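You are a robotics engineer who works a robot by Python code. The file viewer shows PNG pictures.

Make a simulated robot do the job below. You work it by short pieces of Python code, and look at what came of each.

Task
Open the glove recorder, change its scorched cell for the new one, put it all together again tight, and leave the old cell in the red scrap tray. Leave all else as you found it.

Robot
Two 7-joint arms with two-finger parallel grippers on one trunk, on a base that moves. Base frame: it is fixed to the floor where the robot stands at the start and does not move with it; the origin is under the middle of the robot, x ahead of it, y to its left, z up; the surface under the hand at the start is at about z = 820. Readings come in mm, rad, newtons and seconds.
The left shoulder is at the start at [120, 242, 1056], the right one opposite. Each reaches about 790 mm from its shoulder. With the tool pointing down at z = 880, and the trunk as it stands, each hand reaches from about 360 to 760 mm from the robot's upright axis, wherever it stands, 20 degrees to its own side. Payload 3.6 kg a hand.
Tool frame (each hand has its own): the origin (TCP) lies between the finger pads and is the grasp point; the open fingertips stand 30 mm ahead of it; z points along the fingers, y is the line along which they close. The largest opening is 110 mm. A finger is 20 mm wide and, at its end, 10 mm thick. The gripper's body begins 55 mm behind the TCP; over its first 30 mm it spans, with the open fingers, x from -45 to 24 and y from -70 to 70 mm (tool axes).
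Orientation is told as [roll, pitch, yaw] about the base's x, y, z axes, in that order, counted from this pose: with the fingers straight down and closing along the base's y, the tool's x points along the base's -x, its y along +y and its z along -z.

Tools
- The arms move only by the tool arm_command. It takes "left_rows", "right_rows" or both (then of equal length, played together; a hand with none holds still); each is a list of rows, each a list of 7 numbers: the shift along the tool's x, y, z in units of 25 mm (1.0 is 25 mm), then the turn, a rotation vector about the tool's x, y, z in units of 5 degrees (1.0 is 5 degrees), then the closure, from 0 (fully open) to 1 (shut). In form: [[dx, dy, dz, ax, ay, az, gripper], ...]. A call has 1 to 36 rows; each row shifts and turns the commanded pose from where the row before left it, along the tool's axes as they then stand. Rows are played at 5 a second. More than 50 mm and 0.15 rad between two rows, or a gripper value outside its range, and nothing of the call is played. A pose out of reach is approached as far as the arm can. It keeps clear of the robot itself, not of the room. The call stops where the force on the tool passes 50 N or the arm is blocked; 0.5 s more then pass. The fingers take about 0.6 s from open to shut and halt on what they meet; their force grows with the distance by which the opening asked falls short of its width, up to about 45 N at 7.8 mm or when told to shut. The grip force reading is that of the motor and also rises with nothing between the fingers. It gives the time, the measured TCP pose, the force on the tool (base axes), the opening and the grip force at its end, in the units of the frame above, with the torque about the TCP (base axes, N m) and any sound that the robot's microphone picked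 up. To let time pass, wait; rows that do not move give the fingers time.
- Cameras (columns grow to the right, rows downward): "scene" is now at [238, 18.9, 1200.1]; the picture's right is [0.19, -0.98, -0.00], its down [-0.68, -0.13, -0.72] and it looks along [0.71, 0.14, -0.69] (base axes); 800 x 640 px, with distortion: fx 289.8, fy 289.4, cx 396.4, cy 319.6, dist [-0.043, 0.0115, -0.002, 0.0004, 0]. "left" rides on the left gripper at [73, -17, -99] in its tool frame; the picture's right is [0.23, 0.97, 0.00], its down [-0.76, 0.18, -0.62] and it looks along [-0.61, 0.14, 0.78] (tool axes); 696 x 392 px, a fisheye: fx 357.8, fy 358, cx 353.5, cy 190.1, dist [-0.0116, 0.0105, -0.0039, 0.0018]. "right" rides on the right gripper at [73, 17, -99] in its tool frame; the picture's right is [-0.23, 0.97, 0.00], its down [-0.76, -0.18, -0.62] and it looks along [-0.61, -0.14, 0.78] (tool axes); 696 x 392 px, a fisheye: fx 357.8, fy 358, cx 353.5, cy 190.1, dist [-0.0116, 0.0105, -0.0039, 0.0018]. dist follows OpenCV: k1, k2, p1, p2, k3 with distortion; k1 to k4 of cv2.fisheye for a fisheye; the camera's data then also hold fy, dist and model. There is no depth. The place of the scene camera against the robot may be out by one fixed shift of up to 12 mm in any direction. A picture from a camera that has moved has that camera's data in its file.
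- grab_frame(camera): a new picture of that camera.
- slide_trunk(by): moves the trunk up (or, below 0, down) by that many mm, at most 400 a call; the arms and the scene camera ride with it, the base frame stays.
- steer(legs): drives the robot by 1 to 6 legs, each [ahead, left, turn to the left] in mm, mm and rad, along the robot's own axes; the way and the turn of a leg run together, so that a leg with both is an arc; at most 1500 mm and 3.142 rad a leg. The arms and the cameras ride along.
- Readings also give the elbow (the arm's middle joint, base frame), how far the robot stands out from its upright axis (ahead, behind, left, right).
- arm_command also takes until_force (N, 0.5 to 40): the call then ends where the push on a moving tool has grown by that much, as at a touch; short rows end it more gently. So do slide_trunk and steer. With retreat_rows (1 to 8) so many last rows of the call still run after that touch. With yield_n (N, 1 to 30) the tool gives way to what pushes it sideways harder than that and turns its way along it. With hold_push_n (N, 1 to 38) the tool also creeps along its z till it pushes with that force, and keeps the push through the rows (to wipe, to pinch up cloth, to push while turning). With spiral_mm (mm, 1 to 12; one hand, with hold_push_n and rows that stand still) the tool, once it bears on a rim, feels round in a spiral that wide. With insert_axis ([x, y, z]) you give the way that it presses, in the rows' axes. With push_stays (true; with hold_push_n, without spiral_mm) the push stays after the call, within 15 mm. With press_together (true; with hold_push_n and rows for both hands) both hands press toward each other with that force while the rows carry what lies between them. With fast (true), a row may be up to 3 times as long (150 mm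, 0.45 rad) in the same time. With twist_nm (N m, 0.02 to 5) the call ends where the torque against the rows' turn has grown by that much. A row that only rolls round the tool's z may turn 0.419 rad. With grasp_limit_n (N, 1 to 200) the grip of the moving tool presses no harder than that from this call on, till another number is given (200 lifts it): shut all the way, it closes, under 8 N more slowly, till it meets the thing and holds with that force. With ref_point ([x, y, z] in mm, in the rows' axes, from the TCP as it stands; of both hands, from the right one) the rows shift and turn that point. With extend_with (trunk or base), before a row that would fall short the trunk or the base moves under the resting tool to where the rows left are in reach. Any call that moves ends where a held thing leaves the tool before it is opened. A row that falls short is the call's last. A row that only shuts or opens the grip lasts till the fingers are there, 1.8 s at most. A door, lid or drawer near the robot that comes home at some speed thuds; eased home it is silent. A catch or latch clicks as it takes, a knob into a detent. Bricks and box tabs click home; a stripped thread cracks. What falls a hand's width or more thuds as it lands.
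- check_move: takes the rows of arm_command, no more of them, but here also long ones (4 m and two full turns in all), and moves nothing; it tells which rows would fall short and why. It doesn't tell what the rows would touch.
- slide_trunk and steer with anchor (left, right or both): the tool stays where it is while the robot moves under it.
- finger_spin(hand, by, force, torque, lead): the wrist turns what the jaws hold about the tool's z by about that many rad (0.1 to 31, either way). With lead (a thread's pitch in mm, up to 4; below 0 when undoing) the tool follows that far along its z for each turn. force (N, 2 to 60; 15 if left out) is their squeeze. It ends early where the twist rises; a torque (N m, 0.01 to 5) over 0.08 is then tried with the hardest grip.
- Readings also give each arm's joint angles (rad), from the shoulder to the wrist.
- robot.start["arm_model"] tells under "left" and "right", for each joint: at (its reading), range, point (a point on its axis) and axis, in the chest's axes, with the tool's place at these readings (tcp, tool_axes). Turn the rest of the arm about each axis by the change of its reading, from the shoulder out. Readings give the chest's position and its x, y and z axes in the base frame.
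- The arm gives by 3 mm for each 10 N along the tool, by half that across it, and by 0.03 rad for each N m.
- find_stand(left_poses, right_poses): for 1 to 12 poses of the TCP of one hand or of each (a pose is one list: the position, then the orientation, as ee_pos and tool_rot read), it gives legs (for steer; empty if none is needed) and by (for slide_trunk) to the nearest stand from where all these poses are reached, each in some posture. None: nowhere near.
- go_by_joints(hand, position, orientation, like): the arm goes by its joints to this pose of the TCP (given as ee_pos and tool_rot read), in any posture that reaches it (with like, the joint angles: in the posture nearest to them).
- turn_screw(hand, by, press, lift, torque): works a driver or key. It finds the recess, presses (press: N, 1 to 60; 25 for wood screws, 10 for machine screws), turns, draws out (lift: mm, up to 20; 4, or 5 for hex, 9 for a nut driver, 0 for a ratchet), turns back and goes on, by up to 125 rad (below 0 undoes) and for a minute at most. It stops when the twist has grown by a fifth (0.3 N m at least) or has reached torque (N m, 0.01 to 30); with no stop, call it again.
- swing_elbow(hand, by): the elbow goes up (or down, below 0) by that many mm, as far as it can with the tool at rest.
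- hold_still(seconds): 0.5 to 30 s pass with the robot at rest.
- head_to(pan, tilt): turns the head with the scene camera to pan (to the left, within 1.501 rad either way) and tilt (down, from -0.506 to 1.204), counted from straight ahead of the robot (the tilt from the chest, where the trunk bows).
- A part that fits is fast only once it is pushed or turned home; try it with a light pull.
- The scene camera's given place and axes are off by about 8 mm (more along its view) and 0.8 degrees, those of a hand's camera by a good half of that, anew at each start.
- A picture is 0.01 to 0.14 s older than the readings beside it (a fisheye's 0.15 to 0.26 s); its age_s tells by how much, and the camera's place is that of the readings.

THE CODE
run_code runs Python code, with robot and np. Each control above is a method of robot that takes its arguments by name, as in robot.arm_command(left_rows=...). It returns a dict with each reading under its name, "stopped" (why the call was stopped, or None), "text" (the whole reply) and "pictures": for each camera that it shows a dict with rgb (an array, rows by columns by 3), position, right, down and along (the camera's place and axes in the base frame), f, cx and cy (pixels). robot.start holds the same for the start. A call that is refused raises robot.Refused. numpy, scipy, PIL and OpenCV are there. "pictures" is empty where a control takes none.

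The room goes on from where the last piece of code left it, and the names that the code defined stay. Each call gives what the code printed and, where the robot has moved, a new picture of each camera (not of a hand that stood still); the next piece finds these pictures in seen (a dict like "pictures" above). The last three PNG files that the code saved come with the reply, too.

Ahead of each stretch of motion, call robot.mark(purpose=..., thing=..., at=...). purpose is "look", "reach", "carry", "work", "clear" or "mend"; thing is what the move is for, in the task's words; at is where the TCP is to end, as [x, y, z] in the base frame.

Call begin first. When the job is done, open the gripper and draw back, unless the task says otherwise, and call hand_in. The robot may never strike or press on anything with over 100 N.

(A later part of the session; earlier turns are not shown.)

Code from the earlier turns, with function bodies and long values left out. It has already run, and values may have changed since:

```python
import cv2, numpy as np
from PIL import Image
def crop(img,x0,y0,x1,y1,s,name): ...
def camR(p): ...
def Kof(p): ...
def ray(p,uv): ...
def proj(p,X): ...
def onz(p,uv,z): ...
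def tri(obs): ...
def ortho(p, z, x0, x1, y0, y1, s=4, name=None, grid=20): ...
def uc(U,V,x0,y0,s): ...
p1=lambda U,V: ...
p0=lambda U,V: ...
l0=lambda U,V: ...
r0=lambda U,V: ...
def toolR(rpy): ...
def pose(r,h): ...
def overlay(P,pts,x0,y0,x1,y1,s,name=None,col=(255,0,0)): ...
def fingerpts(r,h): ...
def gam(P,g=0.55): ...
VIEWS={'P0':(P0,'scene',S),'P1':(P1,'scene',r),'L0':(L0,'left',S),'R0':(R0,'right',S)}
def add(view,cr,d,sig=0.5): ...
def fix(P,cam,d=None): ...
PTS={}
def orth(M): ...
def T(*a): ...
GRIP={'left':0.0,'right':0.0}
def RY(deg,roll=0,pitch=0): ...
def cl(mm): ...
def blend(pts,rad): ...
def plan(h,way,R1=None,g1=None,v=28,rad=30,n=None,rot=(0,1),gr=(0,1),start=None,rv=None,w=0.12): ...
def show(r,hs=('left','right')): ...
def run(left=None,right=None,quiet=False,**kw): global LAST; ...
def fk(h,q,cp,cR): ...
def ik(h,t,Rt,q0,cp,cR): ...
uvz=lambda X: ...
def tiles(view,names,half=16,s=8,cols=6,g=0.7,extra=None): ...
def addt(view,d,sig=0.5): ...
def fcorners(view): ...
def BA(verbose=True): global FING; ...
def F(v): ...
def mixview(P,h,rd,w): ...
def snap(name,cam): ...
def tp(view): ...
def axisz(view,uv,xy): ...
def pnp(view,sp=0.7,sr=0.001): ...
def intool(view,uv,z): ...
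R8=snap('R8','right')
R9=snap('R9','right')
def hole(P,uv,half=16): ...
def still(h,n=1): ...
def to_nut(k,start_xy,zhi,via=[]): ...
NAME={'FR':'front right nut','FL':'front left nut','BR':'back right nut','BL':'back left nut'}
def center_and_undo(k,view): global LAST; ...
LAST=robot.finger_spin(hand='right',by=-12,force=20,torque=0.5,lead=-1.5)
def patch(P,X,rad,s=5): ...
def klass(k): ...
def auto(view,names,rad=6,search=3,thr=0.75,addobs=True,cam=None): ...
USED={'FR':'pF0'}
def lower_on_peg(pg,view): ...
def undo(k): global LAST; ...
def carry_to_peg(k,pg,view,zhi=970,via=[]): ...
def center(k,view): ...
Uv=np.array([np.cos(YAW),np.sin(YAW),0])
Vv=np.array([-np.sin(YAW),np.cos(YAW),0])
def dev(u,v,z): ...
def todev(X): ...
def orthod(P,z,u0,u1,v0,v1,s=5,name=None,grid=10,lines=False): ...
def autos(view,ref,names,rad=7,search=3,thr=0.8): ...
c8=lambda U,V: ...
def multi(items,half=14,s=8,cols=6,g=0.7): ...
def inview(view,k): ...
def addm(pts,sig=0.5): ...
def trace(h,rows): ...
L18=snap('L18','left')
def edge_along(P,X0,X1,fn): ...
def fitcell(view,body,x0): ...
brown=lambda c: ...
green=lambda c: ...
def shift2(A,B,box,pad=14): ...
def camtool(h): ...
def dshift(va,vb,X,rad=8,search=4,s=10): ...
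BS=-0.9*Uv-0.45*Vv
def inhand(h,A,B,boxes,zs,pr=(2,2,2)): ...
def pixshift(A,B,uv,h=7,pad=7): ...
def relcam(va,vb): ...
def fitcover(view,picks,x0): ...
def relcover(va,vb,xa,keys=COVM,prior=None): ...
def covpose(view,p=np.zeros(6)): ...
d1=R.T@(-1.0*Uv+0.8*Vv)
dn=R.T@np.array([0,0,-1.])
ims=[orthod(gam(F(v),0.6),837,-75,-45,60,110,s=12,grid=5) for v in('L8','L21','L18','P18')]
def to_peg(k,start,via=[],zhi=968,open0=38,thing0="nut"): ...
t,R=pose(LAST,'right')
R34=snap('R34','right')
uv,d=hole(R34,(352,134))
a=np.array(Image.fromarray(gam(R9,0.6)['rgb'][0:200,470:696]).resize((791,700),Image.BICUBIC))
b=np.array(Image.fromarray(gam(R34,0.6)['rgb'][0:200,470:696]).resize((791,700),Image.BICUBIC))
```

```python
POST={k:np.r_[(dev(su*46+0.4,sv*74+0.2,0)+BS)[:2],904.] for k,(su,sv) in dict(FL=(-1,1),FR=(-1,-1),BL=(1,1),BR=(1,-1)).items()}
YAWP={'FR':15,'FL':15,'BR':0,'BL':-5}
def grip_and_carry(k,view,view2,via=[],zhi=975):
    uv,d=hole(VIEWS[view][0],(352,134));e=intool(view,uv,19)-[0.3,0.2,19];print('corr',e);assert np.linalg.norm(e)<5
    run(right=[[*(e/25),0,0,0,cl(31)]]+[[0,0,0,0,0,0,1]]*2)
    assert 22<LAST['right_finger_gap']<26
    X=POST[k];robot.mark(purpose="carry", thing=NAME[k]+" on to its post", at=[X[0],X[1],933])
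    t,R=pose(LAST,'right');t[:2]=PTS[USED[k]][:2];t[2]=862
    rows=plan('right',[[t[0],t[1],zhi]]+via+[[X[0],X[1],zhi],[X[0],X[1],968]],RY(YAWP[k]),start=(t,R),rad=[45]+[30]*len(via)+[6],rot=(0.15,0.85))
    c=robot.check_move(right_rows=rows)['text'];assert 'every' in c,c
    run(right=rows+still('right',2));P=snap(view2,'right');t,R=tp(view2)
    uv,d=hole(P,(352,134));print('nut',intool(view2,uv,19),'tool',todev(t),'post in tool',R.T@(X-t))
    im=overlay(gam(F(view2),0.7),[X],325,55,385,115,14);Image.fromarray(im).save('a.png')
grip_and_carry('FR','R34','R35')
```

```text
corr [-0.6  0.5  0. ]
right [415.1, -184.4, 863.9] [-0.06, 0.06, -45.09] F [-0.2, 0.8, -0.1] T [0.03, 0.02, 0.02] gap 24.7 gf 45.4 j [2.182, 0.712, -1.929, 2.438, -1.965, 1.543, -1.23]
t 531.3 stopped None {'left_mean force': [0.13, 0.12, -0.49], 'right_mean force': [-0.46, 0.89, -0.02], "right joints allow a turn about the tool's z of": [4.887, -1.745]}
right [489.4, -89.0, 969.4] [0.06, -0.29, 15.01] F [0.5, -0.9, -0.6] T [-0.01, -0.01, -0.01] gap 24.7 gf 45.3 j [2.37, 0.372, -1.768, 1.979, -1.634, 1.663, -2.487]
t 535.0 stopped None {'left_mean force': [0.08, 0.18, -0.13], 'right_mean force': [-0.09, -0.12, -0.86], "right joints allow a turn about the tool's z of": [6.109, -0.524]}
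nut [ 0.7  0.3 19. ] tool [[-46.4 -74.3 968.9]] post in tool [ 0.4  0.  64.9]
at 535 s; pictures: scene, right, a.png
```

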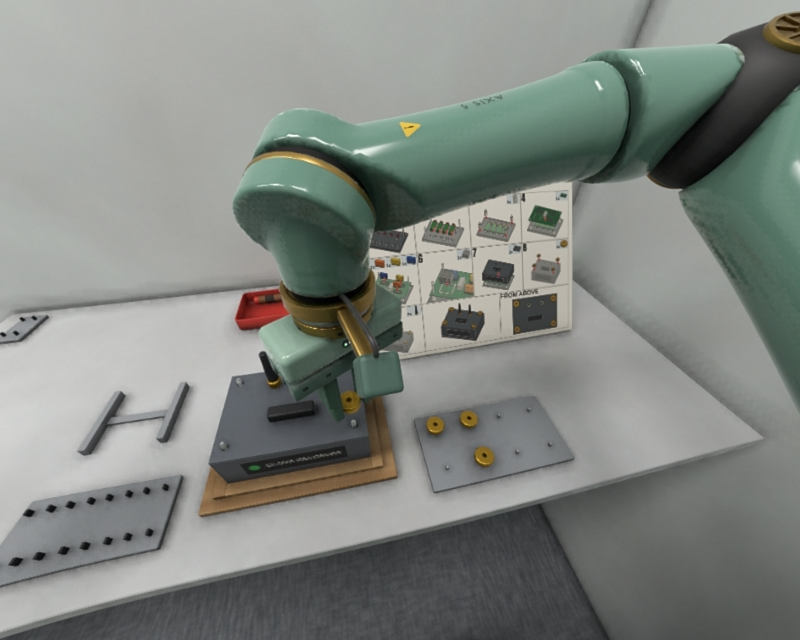

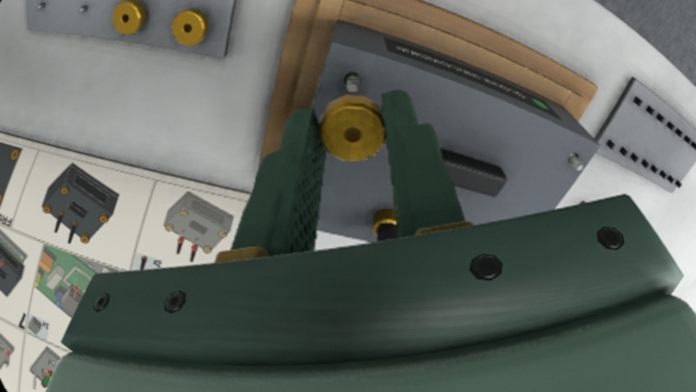

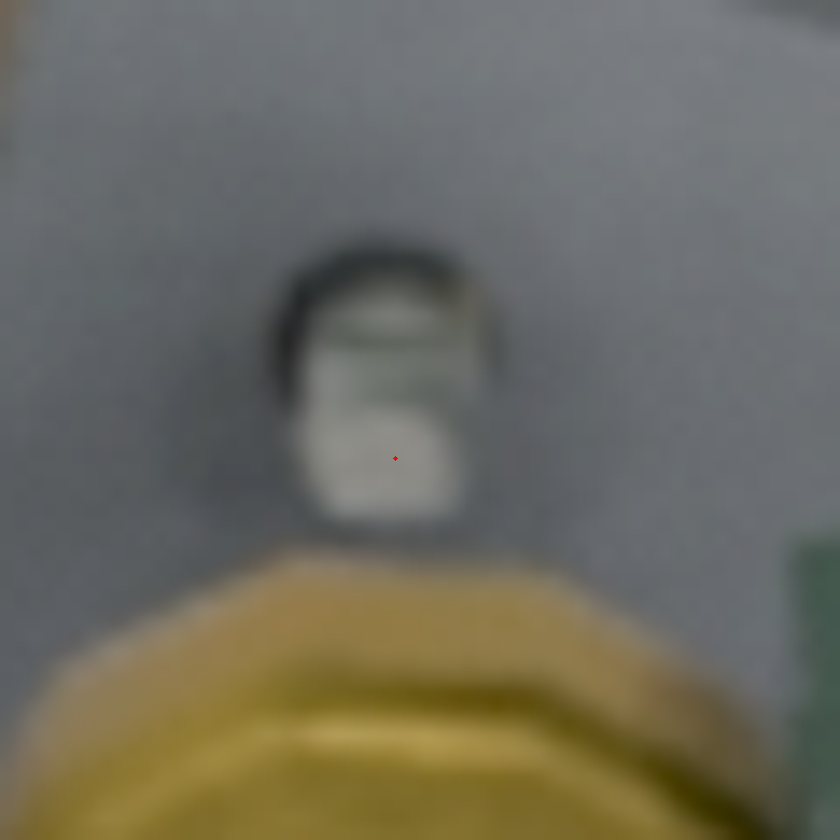

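```python
def lower_on_post(k,view,UV):
    t,R=tp(view);uv,d=hole(VIEWS[view][0],(352,134));nut=intool(view,uv,19);tip=intool(view,uc(*UV,325,55,14),t[2]-904)
    X=t+R@tip;Rt=RY(YAWP[k]);tg=X-Rt@np.r_[nut[:2],0];print('corr',R.T@(tg-t),'post',todev(X))
    run(right=plan('right',[[tg[0],tg[1],945]],Rt,start=(t,R),v=11),quiet=True)
    run(right=[[0,0,2/25,0,0,0,1]]*8,until_force=6)
lower_on_post('FR','R35',(390,464))
R36=snap('R36','right');print(tp('R36')[0])
```

```text
corr [-0.5 -0.4 64.9] post [[-46.2 -74.3 904. ]]
right [489.5, -89.6, 939.0] [-0.34, 0.34, 15.07] F [-0.2, -0.4, 2.5] T [0.0, 0.01, 0.01] gap 24.7 gf 44.8 j [2.316, 0.365, -1.803, 2.002, -1.679, 1.618, -2.442]
t 537.8 stopped stopped in row 5 (right hand): the force on the tool changed by as much as was asked; the commanded pose now lies on the row's line, as far along as the tool got {"right joints allow a turn about the tool's z of": [6.109, -0.524], 'stopped in row 5 (right hand)': "the force on the tool changed by as much as was asked; the commanded pose now lies on the row's line, as far along as the tool got"}
[489.3 -90.2 938.9]
at 538 s; pictures: scene, right
```

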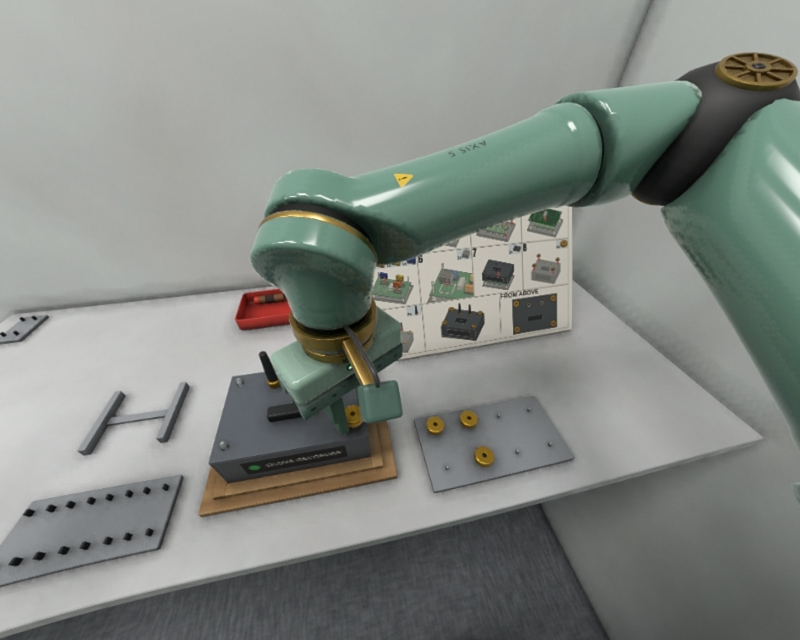

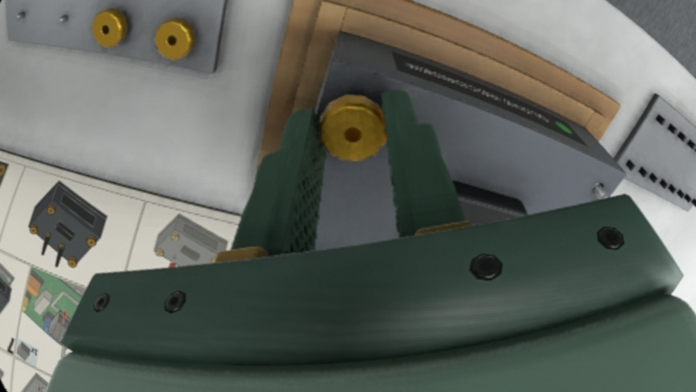

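```python
import inspect
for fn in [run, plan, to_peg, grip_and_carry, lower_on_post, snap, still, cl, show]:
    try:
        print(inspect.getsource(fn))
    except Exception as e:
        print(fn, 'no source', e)
print(LAST['text'])
print(GRIP, POST, YAWP)
```

```text
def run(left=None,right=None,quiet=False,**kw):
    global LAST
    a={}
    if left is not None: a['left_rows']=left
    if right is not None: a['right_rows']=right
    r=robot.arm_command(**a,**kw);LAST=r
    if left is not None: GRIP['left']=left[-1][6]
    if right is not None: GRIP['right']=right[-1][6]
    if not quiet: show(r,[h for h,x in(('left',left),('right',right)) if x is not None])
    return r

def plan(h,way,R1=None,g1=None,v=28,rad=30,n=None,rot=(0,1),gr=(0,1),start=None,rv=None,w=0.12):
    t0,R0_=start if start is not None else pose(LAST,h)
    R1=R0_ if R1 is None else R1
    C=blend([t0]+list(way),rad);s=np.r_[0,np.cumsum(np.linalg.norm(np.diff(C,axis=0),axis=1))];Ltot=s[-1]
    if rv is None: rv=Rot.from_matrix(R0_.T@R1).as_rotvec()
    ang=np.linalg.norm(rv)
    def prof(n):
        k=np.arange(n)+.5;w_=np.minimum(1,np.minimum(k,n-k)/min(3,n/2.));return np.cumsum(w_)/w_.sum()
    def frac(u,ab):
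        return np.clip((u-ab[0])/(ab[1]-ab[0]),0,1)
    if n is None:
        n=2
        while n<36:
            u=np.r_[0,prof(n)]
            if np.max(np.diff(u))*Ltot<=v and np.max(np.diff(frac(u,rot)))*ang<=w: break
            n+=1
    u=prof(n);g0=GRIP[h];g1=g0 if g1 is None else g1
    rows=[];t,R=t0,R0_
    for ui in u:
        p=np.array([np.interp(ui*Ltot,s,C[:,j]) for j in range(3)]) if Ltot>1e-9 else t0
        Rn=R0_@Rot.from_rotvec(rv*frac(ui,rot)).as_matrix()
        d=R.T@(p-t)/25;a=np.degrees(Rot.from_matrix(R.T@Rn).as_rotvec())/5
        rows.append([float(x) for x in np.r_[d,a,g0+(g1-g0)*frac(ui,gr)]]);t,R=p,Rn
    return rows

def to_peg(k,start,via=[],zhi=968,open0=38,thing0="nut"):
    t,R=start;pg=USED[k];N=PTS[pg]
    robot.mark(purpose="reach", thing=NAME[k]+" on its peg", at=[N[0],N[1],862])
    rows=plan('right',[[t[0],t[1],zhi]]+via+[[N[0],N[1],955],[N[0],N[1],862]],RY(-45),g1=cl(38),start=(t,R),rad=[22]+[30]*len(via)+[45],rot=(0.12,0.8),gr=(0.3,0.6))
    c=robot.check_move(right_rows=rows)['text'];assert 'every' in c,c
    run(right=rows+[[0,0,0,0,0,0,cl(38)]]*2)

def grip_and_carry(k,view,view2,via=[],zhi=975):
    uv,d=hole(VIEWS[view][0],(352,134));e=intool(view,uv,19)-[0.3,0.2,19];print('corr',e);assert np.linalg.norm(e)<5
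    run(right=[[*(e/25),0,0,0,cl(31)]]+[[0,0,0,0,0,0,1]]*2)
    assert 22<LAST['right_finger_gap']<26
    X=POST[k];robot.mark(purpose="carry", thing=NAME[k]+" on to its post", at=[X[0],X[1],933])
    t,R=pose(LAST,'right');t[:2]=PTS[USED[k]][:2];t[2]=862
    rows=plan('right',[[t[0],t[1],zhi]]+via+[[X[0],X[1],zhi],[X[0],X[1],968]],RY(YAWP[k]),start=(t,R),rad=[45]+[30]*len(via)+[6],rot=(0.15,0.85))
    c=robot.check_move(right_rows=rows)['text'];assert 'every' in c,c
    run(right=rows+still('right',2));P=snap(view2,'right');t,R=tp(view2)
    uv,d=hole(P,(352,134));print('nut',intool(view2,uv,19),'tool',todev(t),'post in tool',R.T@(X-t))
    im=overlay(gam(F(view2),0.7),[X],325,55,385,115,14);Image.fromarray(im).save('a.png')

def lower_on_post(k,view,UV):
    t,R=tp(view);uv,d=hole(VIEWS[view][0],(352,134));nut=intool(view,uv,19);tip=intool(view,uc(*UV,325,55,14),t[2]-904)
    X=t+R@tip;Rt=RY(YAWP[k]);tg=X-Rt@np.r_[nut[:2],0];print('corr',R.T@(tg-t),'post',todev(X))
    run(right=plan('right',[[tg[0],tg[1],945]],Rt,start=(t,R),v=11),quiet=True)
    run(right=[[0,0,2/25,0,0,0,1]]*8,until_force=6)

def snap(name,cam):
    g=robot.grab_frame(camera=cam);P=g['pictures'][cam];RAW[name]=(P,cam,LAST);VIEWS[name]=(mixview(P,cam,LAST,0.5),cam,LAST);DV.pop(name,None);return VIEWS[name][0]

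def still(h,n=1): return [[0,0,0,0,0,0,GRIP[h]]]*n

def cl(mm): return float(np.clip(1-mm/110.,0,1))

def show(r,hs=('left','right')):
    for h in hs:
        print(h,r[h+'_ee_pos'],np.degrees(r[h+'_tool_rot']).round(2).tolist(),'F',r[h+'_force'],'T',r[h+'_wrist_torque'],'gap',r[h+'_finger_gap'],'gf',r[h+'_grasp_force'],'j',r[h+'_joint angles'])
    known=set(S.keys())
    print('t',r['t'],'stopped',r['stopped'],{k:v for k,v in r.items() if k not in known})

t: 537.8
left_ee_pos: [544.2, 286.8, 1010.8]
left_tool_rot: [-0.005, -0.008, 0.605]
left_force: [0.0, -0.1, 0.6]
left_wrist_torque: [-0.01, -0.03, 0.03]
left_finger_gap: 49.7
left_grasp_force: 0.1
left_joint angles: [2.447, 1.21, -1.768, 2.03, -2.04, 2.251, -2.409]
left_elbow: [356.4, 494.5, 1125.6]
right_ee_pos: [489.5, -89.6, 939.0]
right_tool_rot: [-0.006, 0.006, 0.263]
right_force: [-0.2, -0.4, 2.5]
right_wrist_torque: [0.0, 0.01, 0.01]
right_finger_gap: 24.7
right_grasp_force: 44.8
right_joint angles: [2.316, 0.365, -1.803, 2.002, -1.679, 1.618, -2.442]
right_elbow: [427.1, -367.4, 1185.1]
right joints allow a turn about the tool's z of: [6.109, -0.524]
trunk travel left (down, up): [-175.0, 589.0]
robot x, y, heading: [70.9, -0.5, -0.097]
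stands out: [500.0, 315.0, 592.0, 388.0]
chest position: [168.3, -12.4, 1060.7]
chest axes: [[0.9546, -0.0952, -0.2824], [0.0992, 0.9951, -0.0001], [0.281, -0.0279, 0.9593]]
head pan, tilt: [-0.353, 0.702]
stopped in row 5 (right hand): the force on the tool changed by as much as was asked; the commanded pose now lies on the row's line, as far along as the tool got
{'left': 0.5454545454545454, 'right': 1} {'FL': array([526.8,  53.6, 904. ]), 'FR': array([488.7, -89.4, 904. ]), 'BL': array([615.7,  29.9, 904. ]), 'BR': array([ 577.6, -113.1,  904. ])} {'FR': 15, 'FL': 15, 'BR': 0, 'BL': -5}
at 538 s; pictures: none, as the robot has not moved
```

```python
P=snap('R37','right');PL=snap('L30','left');PS=snap('P26','scene')
im=Image.fromarray(gam(F('R37'),0.7)).crop((290,40,420,190)).resize((130*7,150*7),Image.BICUBIC);im.save('a.png')
Image.fromarray(F('L30')).save('b.png');Image.fromarray(F('P26')).save('c.png')
print(tp('R37'));uv,d=hole(P,(352,134));print(uv,d,intool('R37',uv,19))
```

```text
Traceback (most recent call last):
  File "code97", line 2, in <module>
    im=Image.fromarray(gam(F('R37'),0.7)).crop((290,40,420,190)).resize((130*7,150*7),Image.BICUBIC);im.save('a.png')
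       ~~~~~~~~~~~~~~~^^^^^^^^^^^^^^^^^^^
AttributeError: 'dict' object has no attribute '__array_interface__'
at 538 s; pictures: none, as the robot has not moved
```

```python
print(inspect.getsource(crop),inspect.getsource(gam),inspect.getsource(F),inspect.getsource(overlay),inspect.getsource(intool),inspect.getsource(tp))
im=overlay(gam(F('R37'),0.7),[],290,40,420,190,7);Image.fromarray(im).save('a.png')
Image.fromarray(F('L30')['rgb']).save('b.png');Image.fromarray(F('P26')['rgb']).save('c.png')
print(tp('R37'));uv,d=hole(P,(352,134));print(uv,d,intool('R37',uv,19))
```

```text
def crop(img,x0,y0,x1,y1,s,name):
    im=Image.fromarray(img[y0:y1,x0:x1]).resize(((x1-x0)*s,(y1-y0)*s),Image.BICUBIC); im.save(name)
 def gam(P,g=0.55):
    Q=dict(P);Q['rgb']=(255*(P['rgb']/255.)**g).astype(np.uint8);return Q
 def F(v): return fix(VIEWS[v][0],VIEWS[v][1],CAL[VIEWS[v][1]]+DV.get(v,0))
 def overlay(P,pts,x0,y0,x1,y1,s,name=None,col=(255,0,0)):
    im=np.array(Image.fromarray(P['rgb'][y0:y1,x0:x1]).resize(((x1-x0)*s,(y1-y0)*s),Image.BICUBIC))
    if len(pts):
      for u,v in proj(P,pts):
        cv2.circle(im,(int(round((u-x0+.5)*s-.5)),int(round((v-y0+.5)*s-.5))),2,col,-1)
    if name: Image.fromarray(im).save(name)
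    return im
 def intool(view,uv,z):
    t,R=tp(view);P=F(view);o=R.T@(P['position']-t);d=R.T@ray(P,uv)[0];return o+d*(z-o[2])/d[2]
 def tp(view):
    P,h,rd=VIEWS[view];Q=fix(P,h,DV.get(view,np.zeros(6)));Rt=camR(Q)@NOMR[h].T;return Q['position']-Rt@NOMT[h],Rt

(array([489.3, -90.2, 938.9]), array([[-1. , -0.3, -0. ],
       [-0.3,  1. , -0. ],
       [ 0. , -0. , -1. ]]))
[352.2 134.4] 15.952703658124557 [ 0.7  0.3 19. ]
at 538 s; pictures: a.png, b.png, c.png
```

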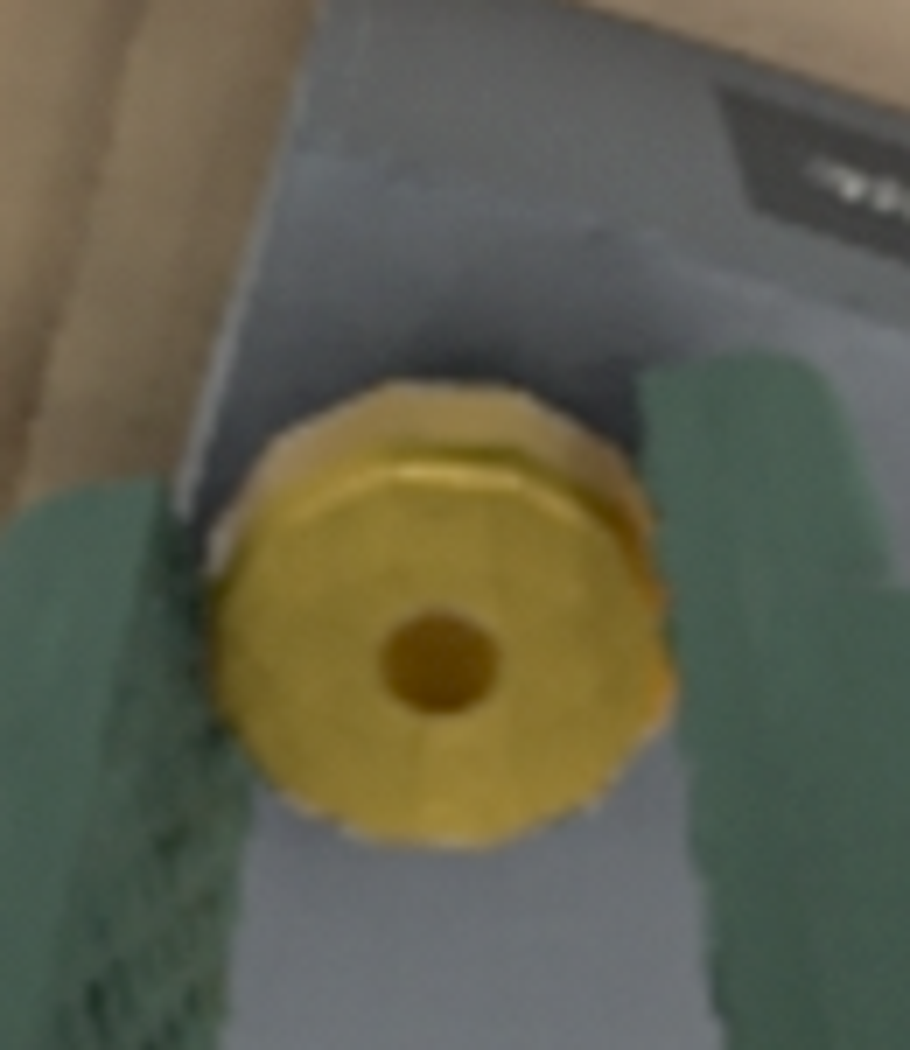

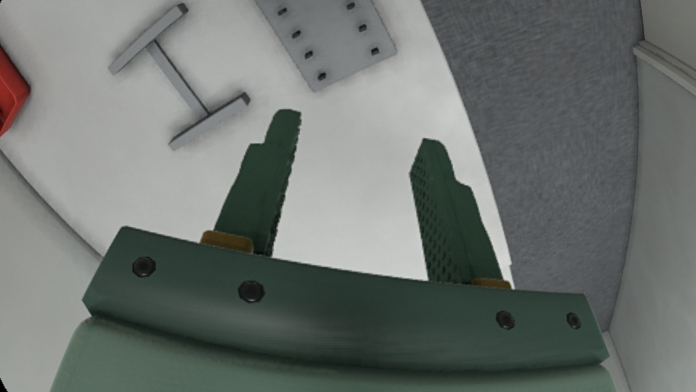

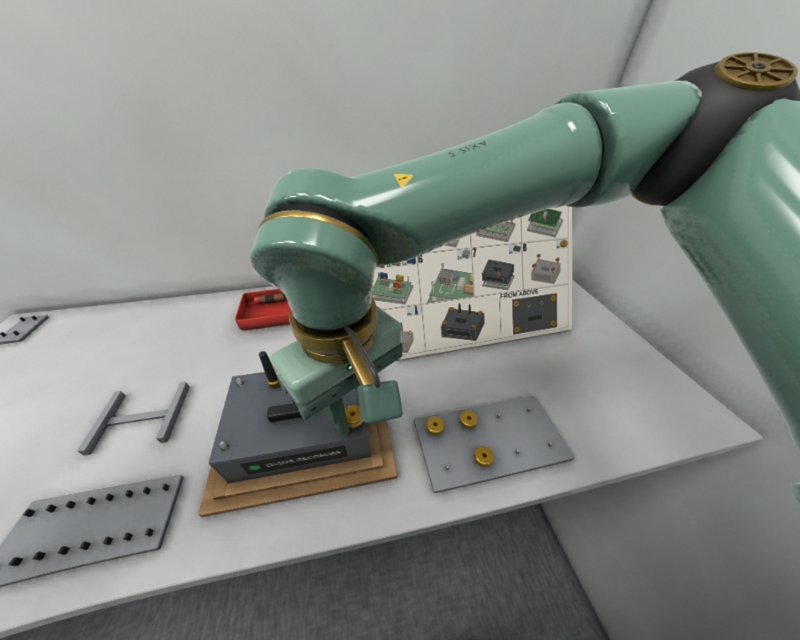

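```python
robot.mark(purpose="work", thing="front-right thumb nut on to its post", at=[489,-89.5,933])
r=run(right=still('right',4),hold_push_n=8,spiral_mm=2.5)
print(r['text'][-900:])
```

```text
right [489.3, -89.0, 934.4] [0.06, 0.06, 15.07] F [-0.8, -0.2, 1.7] T [0.04, 0.01, 0.02] gap 24.7 gf 45.1 j [2.302, 0.367, -1.806, 2.009, -1.691, 1.6, -2.428]
t 541.2 stopped stopped in row 4 (right hand): it sank and bears again, or is held from two sides; the commanded pose is now the measured one {'left_mean force': [0.09, 0.02, 0.02], 'right_mean force': [-0.73, 0.61, 5.88], "right joints allow a turn about the tool's z of": [5.934, -0.524], 'the right tool went since the first touch': [-0.1, 1.0, -6.1], 'stopped in row 4 (right hand)': 'it sank and bears again, or is held from two sides; the commanded pose is now the measured one'}
.4, 494.5, 1125.6]
right_ee_pos: [489.3, -89.0, 934.4]
right_tool_rot: [0.001, 0.001, 0.263]
right_force: [-0.8, -0.2, 1.7]
right_mean force: [-0.73, 0.61, 5.88]
right_wrist_torque: [0.04, 0.01, 0.02]
right_finger_gap: 24.7
right_grasp_force: 45.1
right_joint angles: [2.302, 0.367, -1.806, 2.009, -1.691, 1.6, -2.428]
right_elbow: [429.2, -367.2, 1177.1]
right joints allow a turn about the tool's z of: [5.934, -0.524]
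the right tool went since the first touch: [-0.1, 1.0, -6.1]
trunk travel left (down, up): [-174.0, 589.0]
robot x, y, heading: [70.9, -0.5, -0.097]
stands out: [500.0, 315.0, 592.0, 388.0]
chest position: [168.3, -12.4, 1060.6]
chest axes: [[0.9545, -0.0953, -0.2824], [0.0993, 0.9951, -0.0001], [0.281, -0.028, 0.9593]]
head pan, tilt: [-0.353, 0.702]
stopped in row 4 (right hand): it sank and bears again, or is held from two sides; the commanded pose is now the measured one
at 541 s; pictures: scene, right
```

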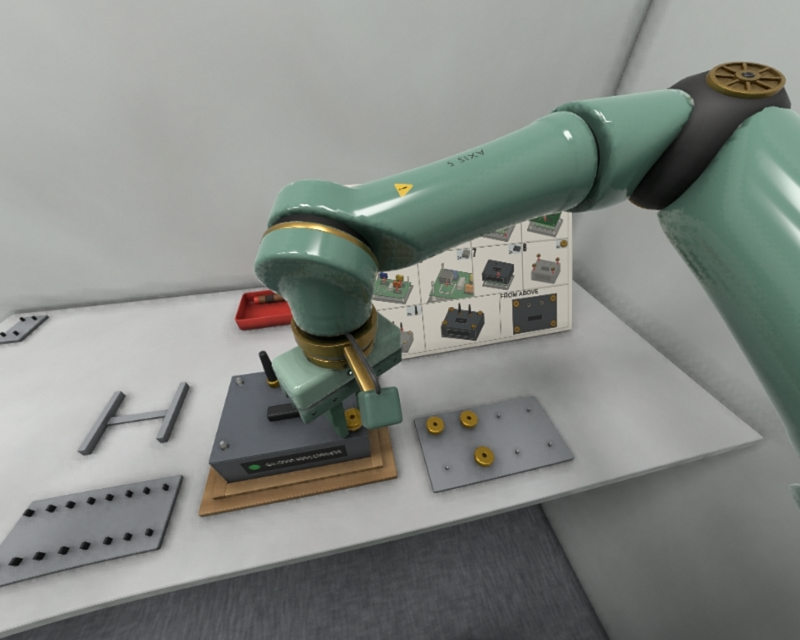

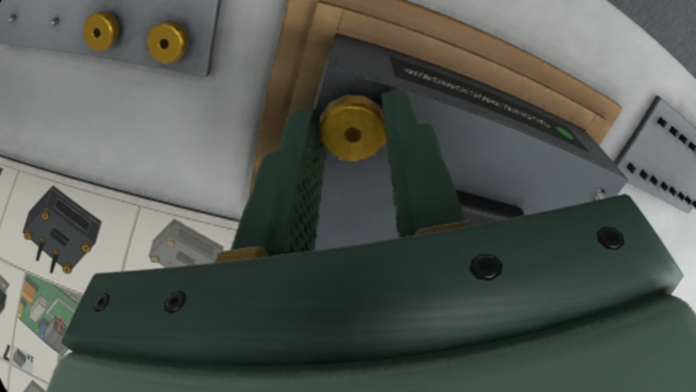

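```python
robot.mark(purpose="work", thing="front-right thumb nut, screw down tight", at=[489,-89.5,928])
def spin(by,torque=0.3,force=20):
    global LAST
    r=robot.finger_spin(hand='right',by=by,force=force,torque=torque,lead=1.5);LAST=r
    GRIP['right']=cl(r['right_finger_gap']);show(r,['right']);return r
r=spin(28)
print(r['text'][-500:])
```

```text
right [489.6, -90.3, 929.4] [-0.69, 0.11, -167.25] F [0.0, -0.7, 0.1] T [-0.02, 0.05, 0.0] gap 39.4 gf 0.1 j [2.136, 0.394, -1.642, 2.018, -1.88, 1.789, 0.726]
t 606.1 stopped the twist at the wrist rose to the torque asked for {'left_mean force': [0.02, -0.09, -0.11], 'right_mean force': [0.43, 0.18, 0.15], 'fingers rolled': 19.914, 'strokes': 8}
.1
right_joint angles: [2.136, 0.394, -1.642, 2.018, -1.88, 1.789, 0.726]
right_elbow: [444.2, -375.9, 1134.8]
trunk travel left (down, up): [-174.0, 589.0]
robot x, y, heading: [70.9, -0.5, -0.097]
stands out: [528.0, 315.0, 593.0, 391.0]
chest position: [168.5, -12.4, 1060.7]
chest axes: [[0.9545, -0.0952, -0.2826], [0.0992, 0.9951, -0.0001], [0.2812, -0.0279, 0.9592]]
head pan, tilt: [-0.353, 0.702]
fingers rolled: 19.914
strokes: 8
stopped: the twist at the wrist rose to the torque asked for
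at 606 s; pictures: scene, right
```

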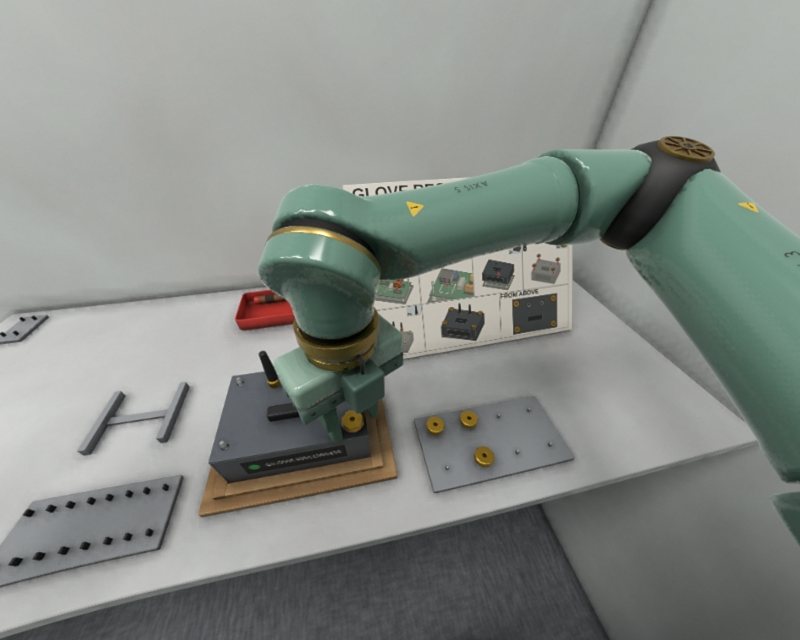

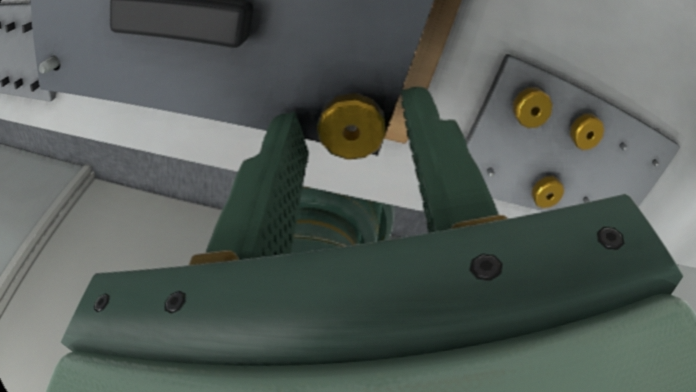

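```python
P=snap('R38','right');PS=snap('P27','scene')
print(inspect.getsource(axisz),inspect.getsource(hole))
uv,d=hole(P,(351,131));t,R=tp('R38');print(uv,d,t)
for z in (19,20,21,22): print(z,intool('R38',uv,z), todev(t+R@intool('R38',uv,z)))
print([ (k,v[1],v[2]['t'],v[2].get('head pan, tilt')) for k,v in VIEWS.items() if v[1]=='scene'])
im=overlay(gam(F('R38'),0.7),[],290,60,420,190,7);Image.fromarray(im).save('a.png')
im=overlay(gam(F('P27'),0.7),[],310,380,410,470,9);Image.fromarray(im).save('b.png')
```

```text
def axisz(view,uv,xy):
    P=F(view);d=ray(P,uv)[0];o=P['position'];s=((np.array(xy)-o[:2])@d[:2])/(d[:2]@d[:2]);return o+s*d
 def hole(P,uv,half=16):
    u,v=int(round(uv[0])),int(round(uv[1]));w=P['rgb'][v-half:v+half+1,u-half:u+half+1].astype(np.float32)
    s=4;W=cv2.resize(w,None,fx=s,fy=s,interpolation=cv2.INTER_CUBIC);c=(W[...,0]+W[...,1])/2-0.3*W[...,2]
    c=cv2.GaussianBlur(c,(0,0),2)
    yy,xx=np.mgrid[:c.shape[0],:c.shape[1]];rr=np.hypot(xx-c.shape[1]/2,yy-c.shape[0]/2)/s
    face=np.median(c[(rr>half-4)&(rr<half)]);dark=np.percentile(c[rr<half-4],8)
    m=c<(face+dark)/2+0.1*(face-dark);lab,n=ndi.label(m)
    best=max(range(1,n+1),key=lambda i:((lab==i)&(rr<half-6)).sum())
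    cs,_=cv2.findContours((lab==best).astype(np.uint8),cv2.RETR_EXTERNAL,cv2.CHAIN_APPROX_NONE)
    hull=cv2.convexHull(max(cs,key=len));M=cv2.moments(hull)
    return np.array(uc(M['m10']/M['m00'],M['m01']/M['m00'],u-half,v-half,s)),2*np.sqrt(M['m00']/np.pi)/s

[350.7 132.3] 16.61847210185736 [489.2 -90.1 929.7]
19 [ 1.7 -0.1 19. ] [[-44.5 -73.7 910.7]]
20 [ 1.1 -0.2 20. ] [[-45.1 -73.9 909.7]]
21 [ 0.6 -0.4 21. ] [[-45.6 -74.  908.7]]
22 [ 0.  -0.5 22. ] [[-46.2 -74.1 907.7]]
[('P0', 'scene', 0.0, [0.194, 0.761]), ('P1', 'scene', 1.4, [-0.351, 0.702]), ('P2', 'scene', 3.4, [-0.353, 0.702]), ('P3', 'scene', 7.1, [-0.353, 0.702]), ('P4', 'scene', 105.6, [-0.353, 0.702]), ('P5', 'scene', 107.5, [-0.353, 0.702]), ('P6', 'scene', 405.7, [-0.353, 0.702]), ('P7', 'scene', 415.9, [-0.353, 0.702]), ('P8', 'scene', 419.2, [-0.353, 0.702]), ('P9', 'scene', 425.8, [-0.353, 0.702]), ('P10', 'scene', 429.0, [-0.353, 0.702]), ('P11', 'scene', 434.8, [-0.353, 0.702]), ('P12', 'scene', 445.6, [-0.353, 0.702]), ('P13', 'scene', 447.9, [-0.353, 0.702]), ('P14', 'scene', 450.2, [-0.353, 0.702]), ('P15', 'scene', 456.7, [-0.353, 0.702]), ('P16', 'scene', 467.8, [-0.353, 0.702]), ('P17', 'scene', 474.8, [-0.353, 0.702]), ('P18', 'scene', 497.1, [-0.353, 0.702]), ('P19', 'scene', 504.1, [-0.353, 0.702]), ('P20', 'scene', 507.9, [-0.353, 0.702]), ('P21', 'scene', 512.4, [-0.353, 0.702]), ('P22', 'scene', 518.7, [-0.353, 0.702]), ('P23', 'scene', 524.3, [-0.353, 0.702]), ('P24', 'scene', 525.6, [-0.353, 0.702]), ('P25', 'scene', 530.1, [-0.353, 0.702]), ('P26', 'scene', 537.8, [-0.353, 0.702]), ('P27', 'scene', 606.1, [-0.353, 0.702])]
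at 606 s; pictures: a.png, b.png
```

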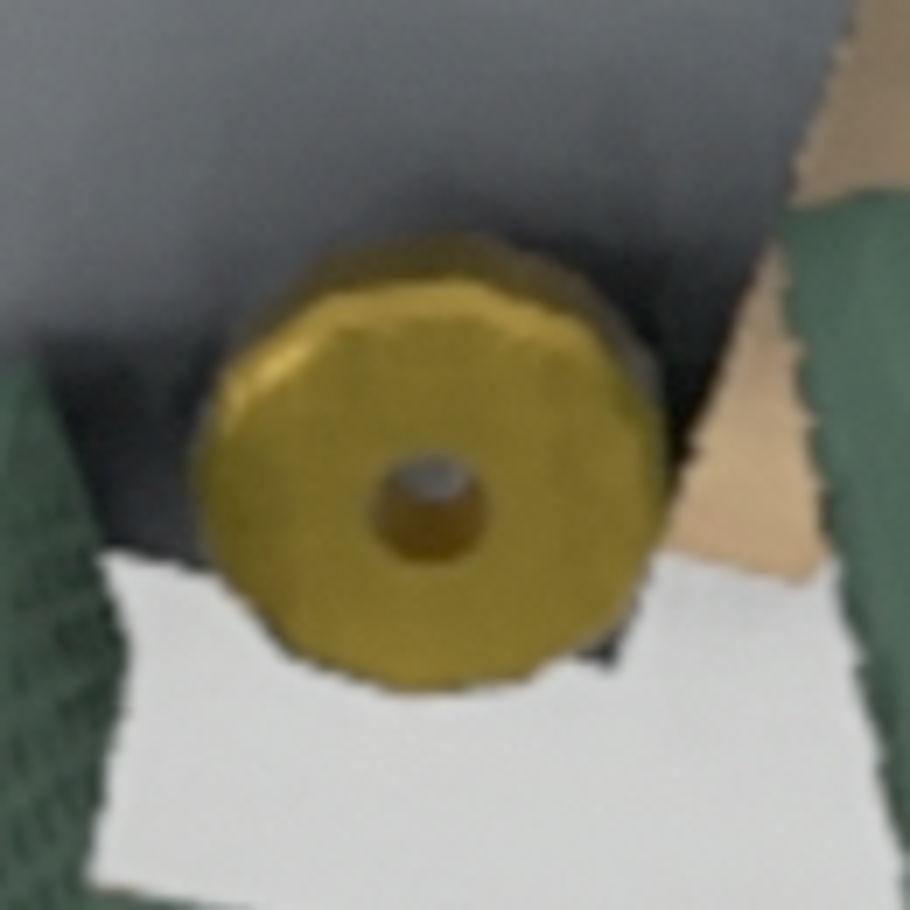

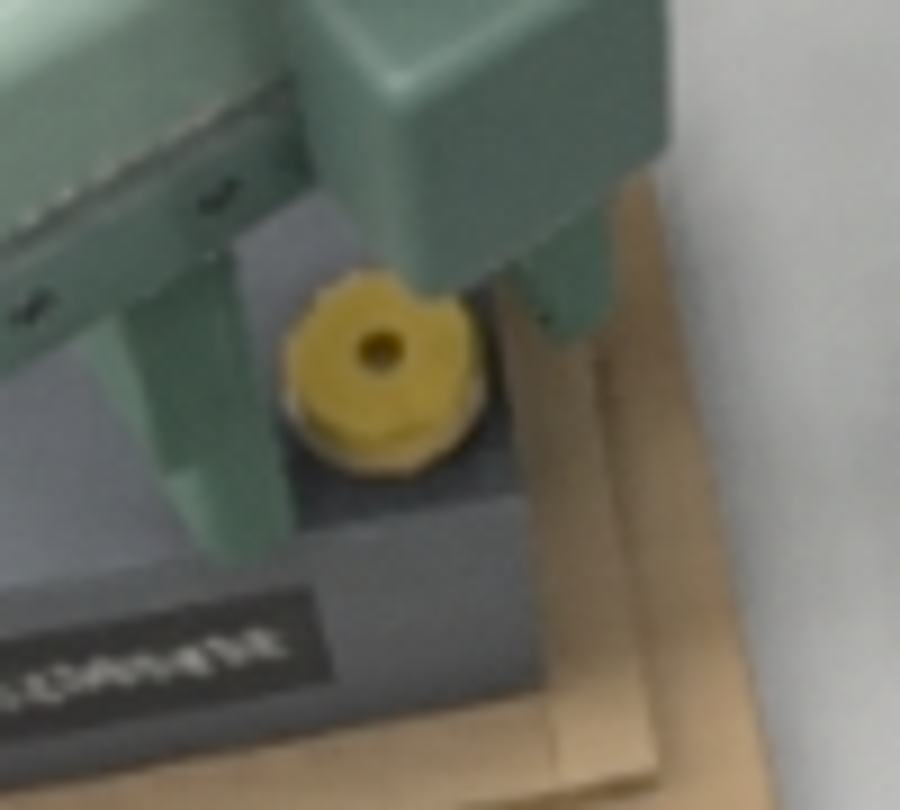

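```python
POST['FR'][:2]=[489.2,-89.7]
to_peg('BL',tp('R38'))
P=snap('R39','right');uv,d=hole(P,(352,134));print(uv,d,intool('R39',uv,19))
```

```text
Traceback (most recent call last):
  File "code102", line 2, in <module>
    to_peg('BL',tp('R38'))
    ~~~~~~^^^^^^^^^^^^^^^^
  File "code93", line 6, in to_peg
    c=robot.check_move(right_rows=rows)['text'];assert 'every' in c,c
                                                       ^^^^^^^^^^^^
AssertionError: right hand would fall short: row 28 (row 28: joint 4 at its end (1 is at the shoulder); short by 9.0 mm and 0.0 rad; the last pose is in reach with the trunk moved by 50.0 mm; with extend_with the robot looks for a place from which the rows are in reach)
at 606 s; pictures: scene
```

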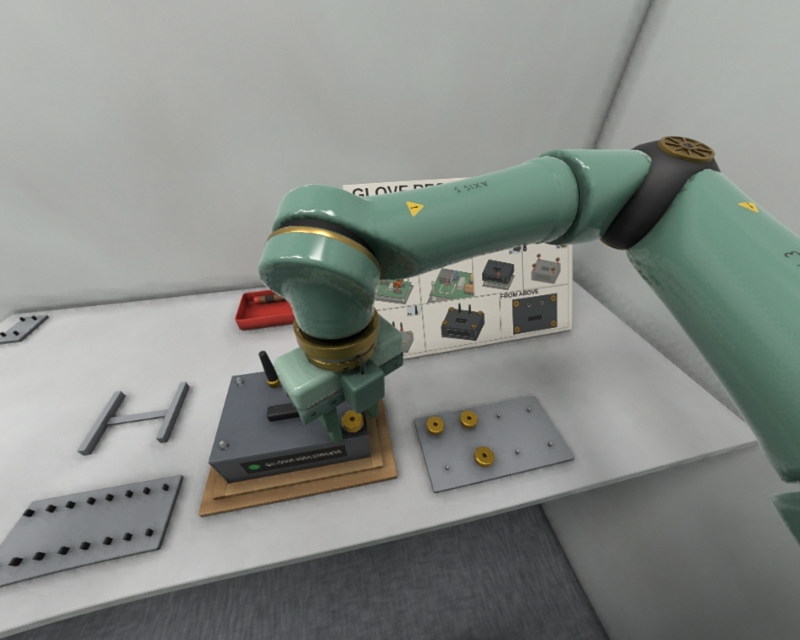

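```python
for k,v in VIEWS.items():
    if v[1]=='right':
        r=v[2];print(k,r['t'],r['right_ee_pos'],round(np.degrees(r['right_tool_rot'][2])),r['right_joint angles'],r['chest position'],r['trunk travel left (down, up)'])
print(robot.start['arm_model']['right'])
```

```text
R0 0.0 [366.4, -187.4, 993.0] 0 [2.032, 0.88, -1.237, 2.367, -1.97, 2.274, -2.409] [102.1, 0.1, 1062.0] [-175.0, 588.0]
R1 3.4 [413.3, -227.6, 992.3] -6 [2.032, 0.881, -1.237, 2.367, -1.97, 2.274, -2.409] [169.0, -13.6, 1061.3] [-175.0, 588.0]
R2 7.1 [490.6, -89.5, 975.9] -50 [1.936, 0.346, -1.292, 1.962, -2.22, 2.302, -1.566] [168.4, -11.8, 1063.3] [-175.0, 588.0]
R3 10.1 [489.4, -89.9, 927.7] -105 [1.782, 0.353, -1.286, 2.014, -2.374, 2.318, -0.606] [170.4, -13.1, 1062.2] [-175.0, 588.0]
R4 12.2 [489.6, -89.3, 928.4] -101 [1.794, 0.354, -1.297, 2.009, -2.356, 2.302, -0.665] [170.3, -13.3, 1062.2] [-175.0, 588.0]
R5 68.6 [490.2, -88.0, 931.9] -99 [2.115, 0.387, -1.62, 2.011, -1.909, 1.827, -0.482] [170.4, -13.1, 1062.2] [-175.0, 588.0]
R6 101.8 [487.8, -88.7, 937.2] 21 [2.272, 0.374, -1.765, 2.005, -1.724, 1.651, -2.55] [170.4, -13.2, 1062.2] [-175.0, 588.0]
R7 105.6 [414.2, -184.0, 896.6] -45 [2.196, 0.74, -1.794, 2.438, -1.902, 1.663, -1.306] [170.3, -13.3, 1062.2] [-175.0, 588.0]
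R8 107.5 [416.3, -186.0, 867.9] -45 [2.135, 0.735, -1.847, 2.44, -1.988, 1.623, -1.265] [170.2, -13.1, 1062.2] [-175.0, 588.0]
R9 109.5 [415.2, -184.3, 862.6] -45 [2.121, 0.73, -1.857, 2.442, -2.007, 1.616, -1.253] [170.1, -13.2, 1062.2] [-175.0, 588.0]
R10 113.3 [579.3, -114.4, 926.1] -100 [2.147, 0.367, -1.747, 1.691, -1.864, 1.78, -0.764] [170.3, -13.1, 1062.2] [-175.0, 588.0]
R11 200.6 [578.5, -111.5, 937.0] 10 [2.269, 0.346, -1.871, 1.686, -1.698, 1.651, -2.665] [170.4, -13.1, 1062.2] [-175.0, 588.0]
R12 203.7 [469.9, -199.6, 896.0] -45 [2.244, 0.742, -1.89, 2.25, -1.864, 1.618, -1.497] [170.3, -13.2, 1062.2] [-175.0, 588.0]
R13 211.2 [526.9, 53.1, 928.5] -100 [2.171, -0.093, -1.707, 1.492, -1.773, 1.723, -0.48] [170.4, -13.0, 1062.2] [-175.0, 588.0]
R14 299.7 [527.8, 54.0, 938.4] 20 [2.283, -0.119, -1.806, 1.457, -1.581, 1.632, -2.601] [170.4, -13.1, 1062.2] [-175.0, 588.0]
R15 303.6 [458.7, -248.2, 896.3] -45 [2.377, 0.888, -2.039, 2.313, -1.833, 1.58, -1.602] [169.7, -13.2, 1061.0] [-175.0, 588.0]
R16 311.6 [616.5, 27.2, 926.2] -100 [2.182, -0.141, -1.864, 1.126, -1.644, 1.705, -0.829] [167.5, -14.2, 1063.4] [-174.0, 589.0]
R17 398.4 [616.6, 28.8, 938.5] -1 [2.222, -0.161, -1.895, 1.096, -1.581, 1.716, -2.597] [167.8, -13.9, 1063.4] [-177.0, 586.0]
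R18 402.7 [402.9, -234.1, 896.6] -45 [2.361, 0.918, -2.0, 2.506, -1.862, 1.58, -1.428] [167.5, -14.1, 1066.0] [-177.0, 586.0]
R19 405.7 [403.0, -232.0, 862.6] -45 [2.269, 0.899, -2.053, 2.506, -1.976, 1.524, -1.365] [167.2, -14.0, 1066.0] [-179.0, 584.0]
R20 410.1 [540.0, -27.1, 926.4] -106 [2.21, 0.136, -1.805, 1.677, -1.714, 1.625, -0.426] [167.0, -13.2, 1068.1] [-179.0, 584.0]
R21 411.7 [539.5, -26.6, 926.4] -105 [2.211, 0.131, -1.806, 1.67, -1.71, 1.632, -0.438] [166.5, -13.2, 1068.2] [-179.0, 584.0]
R22 415.9 [539.3, -26.6, 1010.6] -105 [2.365, 0.129, -1.742, 1.578, -1.614, 1.794, -0.59] [167.1, -13.1, 1068.1] [-179.0, 584.0]
R23 450.2 [487.8, -363.4, 927.8] -105 [2.454, 1.155, -2.086, 2.091, -1.909, 1.834, -1.124] [166.3, -13.7, 1066.6] [-179.0, 584.0]
R24 452.5 [488.2, -362.9, 912.3] -105 [2.407, 1.161, -2.087, 2.094, -1.918, 1.789, -1.103] [166.3, -13.7, 1066.6] [-180.0, 583.0]
R25 456.7 [536.2, -96.2, 891.8] -105 [1.841, 0.869, -1.768, 2.14, -1.58, 0.538, -0.431] [167.5, -13.9, 1064.8] [-180.0, 583.0]
R26 462.4 [537.5, -87.2, 871.8] -104 [1.777, 0.853, -1.777, 2.121, -1.623, 0.463, -0.422] [166.6, -12.2, 1066.3] [-180.0, 583.0]
R27 467.8 [486.7, -365.9, 960.7] -105 [2.522, 1.127, -2.072, 2.051, -1.892, 1.953, -1.187] [167.4, -13.4, 1066.2] [-180.0, 583.0]
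R28 507.9 [486.6, -365.9, 960.7] -105 [2.529, 1.127, -2.072, 2.053, -1.892, 1.957, -1.189] [168.0, -14.1, 1064.8] [-178.0, 585.0]
R29 512.4 [487.5, -363.5, 911.7] -105 [2.4, 1.164, -2.072, 2.096, -1.923, 1.803, -1.108] [167.8, -13.9, 1064.9] [-178.0, 585.0]
R30 514.2 [490.7, -364.1, 910.7] -105 [2.388, 1.141, -2.073, 2.056, -1.901, 1.813, -1.136] [167.8, -13.8, 1064.9] [-178.0, 585.0]
R31 518.7 [537.6, -23.8, 1013.2] -105 [2.363, 0.127, -1.709, 1.58, -1.648, 1.836, -0.595] [168.1, -11.7, 1063.0] [-178.0, 585.0]
R32 524.3 [538.3, -27.0, 926.9] -105 [2.204, 0.14, -1.773, 1.684, -1.745, 1.672, -0.438] [168.1, -11.4, 1062.9] [-177.0, 586.0]
R33 525.6 [538.0, -26.8, 926.8] -105 [2.203, 0.136, -1.773, 1.681, -1.747, 1.672, -0.438] [167.6, -12.0, 1063.1] [-177.0, 586.0]
R34 530.1 [414.2, -183.8, 862.2] -45 [2.182, 0.709, -1.929, 2.442, -1.969, 1.543, -1.223] [167.9, -11.8, 1063.0] [-177.0, 586.0]
R35 535.0 [489.4, -89.0, 969.4] 15 [2.37, 0.372, -1.768, 1.979, -1.634, 1.663, -2.487] [168.5, -12.4, 1060.7] [-177.0, 586.0]
R36 537.8 [489.5, -89.6, 939.0] 15 [2.316, 0.365, -1.803, 2.002, -1.679, 1.618, -2.442] [168.3, -12.4, 1060.7] [-175.0, 589.0]
R37 537.8 [489.5, -89.6, 939.0] 15 [2.316, 0.365, -1.803, 2.002, -1.679, 1.618, -2.442] [168.3, -12.4, 1060.7] [-175.0, 589.0]
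R38 606.1 [489.6, -90.3, 929.4] -167 [2.136, 0.394, -1.642, 2.018, -1.88, 1.789, 0.726] [168.5, -12.4, 1060.7] [-174.0, 589.0]
{'at': [2.03191, 0.88052, -1.23796, 2.36667, -1.97117, 2.27364, -2.40838], 'range': [[-1.15192, 2.96706], [-0.40143, 2.56563], [-2.56563, 2.56563], [0.03491, 2.51327], [-2.86234, 2.86234], [-2.86234, 2.86234], [-3.00197, 3.00197]], 'point': [[19.3, -173.6, 0.1], [19.3, -241.7, 0.1], [72.6, -313.8, 26.7], [211.9, -464.7, 106.7], [229.3, -378.3, 146.4], [218.9, -188.0, 191.3], [234.4, -187.9, 138.5]], 'axis': [[0.0, -1.0, 0.0], [0.4456, 0.0, -0.8953], [0.5701, -0.771, 0.2837], [-0.6466, -0.208, 0.7339], [-0.0527, 0.972, 0.2291], [-0.415, 0.6437, -0.643], [0.2817, 0.0001, -0.9595]], 'slides': [False, False, False, False, False, False, False], 'tcp': [272.5, -187.9, 9.0], 'tool_axes': [[-0.9595, 0.0004, -0.2817], [0.0004, 1.0, 0.0002], [0.2817, 0.0001, -0.9595]]}
at 606 s; pictures: none, as the robot has not moved
```

```python
t,R=tp('R38');N=PTS['pF1'];print(N)
for yaw in (-15,-45,-75,-105):
  for rot in ((0.12,0.8),(0.1,0.5)):
    rows=plan('right',[[t[0],t[1],968],[N[0],N[1],955],[N[0],N[1],862]],RY(yaw),g1=cl(38),start=(t,R),rad=[22,45],rot=rot,gr=(0.3,0.6))
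    print(yaw,rot,len(rows),robot.check_move(right_rows=rows)['text'][:260])
print(robot.find_stand(right_poses=[[N[0],N[1],862,0,0,np.radians(-45)],[615.7,29.9,975,0,0,0]])['text'])
```

```text
[ 402.6 -232.6  828.7]
-15 (0.12, 0.8) 36 right hand would fall short: row 33 (row 33: joint 4 at its end (1 is at the shoulder); short by 9.0 mm and 0.0 rad; the last pose is in reach with the trunk moved by 50.0 mm; with extend_with the robot looks for a place from which the rows are in reach)
-15 (0.1, 0.5) 36 right hand would fall short: row 33, 34, 35 (row 33: joint 4 at its end (1 is at the shoulder); short by 9.0 mm and 0.0 rad; the last pose is in reach with the trunk moved by 50.0 mm; with extend_with the robot looks for a place from which the rows are in reac
-45 (0.12, 0.8) 30 right hand would fall short: row 28 (row 28: joint 4 at its end (1 is at the shoulder); short by 9.0 mm and 0.0 rad; the last pose is in reach with the trunk moved by 50.0 mm; with extend_with the robot looks for a place from which the rows are in reach)
-45 (0.1, 0.5) 36 right hand would fall short: row 34 (row 34: joint 4 at its end (1 is at the shoulder); short by 7.0 mm and 0.0 rad; the last pose is in reach with the trunk moved by 50.0 mm; with extend_with the robot looks for a place from which the rows are in reach)
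-75 (0.12, 0.8) 23 right hand would fall short: row 22 (row 22: joint 4 at its end (1 is at the shoulder); short by 7.0 mm and 0.0 rad; the last pose is in reach with the trunk moved by 50.0 mm; with extend_with the robot looks for a place from which the rows are in reach)
-75 (0.1, 0.5) 36 right hand would fall short: row 33 (row 33: joint 4 at its end (1 is at the shoulder); short by 9.0 mm and 0.0 rad; the last pose is in reach with the trunk moved by 50.0 mm; with extend_with the robot looks for a place from which the rows are in reach)
-105 (0.12, 0.8) 17 right hand would fall short: row 14 (row 14: joint 4 at its end (1 is at the shoulder); short by 9.0 mm and 0.0 rad; the last pose is in reach with the trunk moved by 50.0 mm; with extend_with the robot looks for a place from which the rows are in reach)
-105 (0.1, 0.5) 26 right hand would fall short: row 25 (row 25: joint 4 at its end (1 is at the shoulder); short by 6.0 mm and 0.0 rad; the last pose is in reach with the trunk moved by 50.0 mm; with extend_with the robot looks for a place from which the rows are in reach)
legs: [[0.0, 150.0, 0.0]]
by: 0.0
at 606 s; pictures: scene
```

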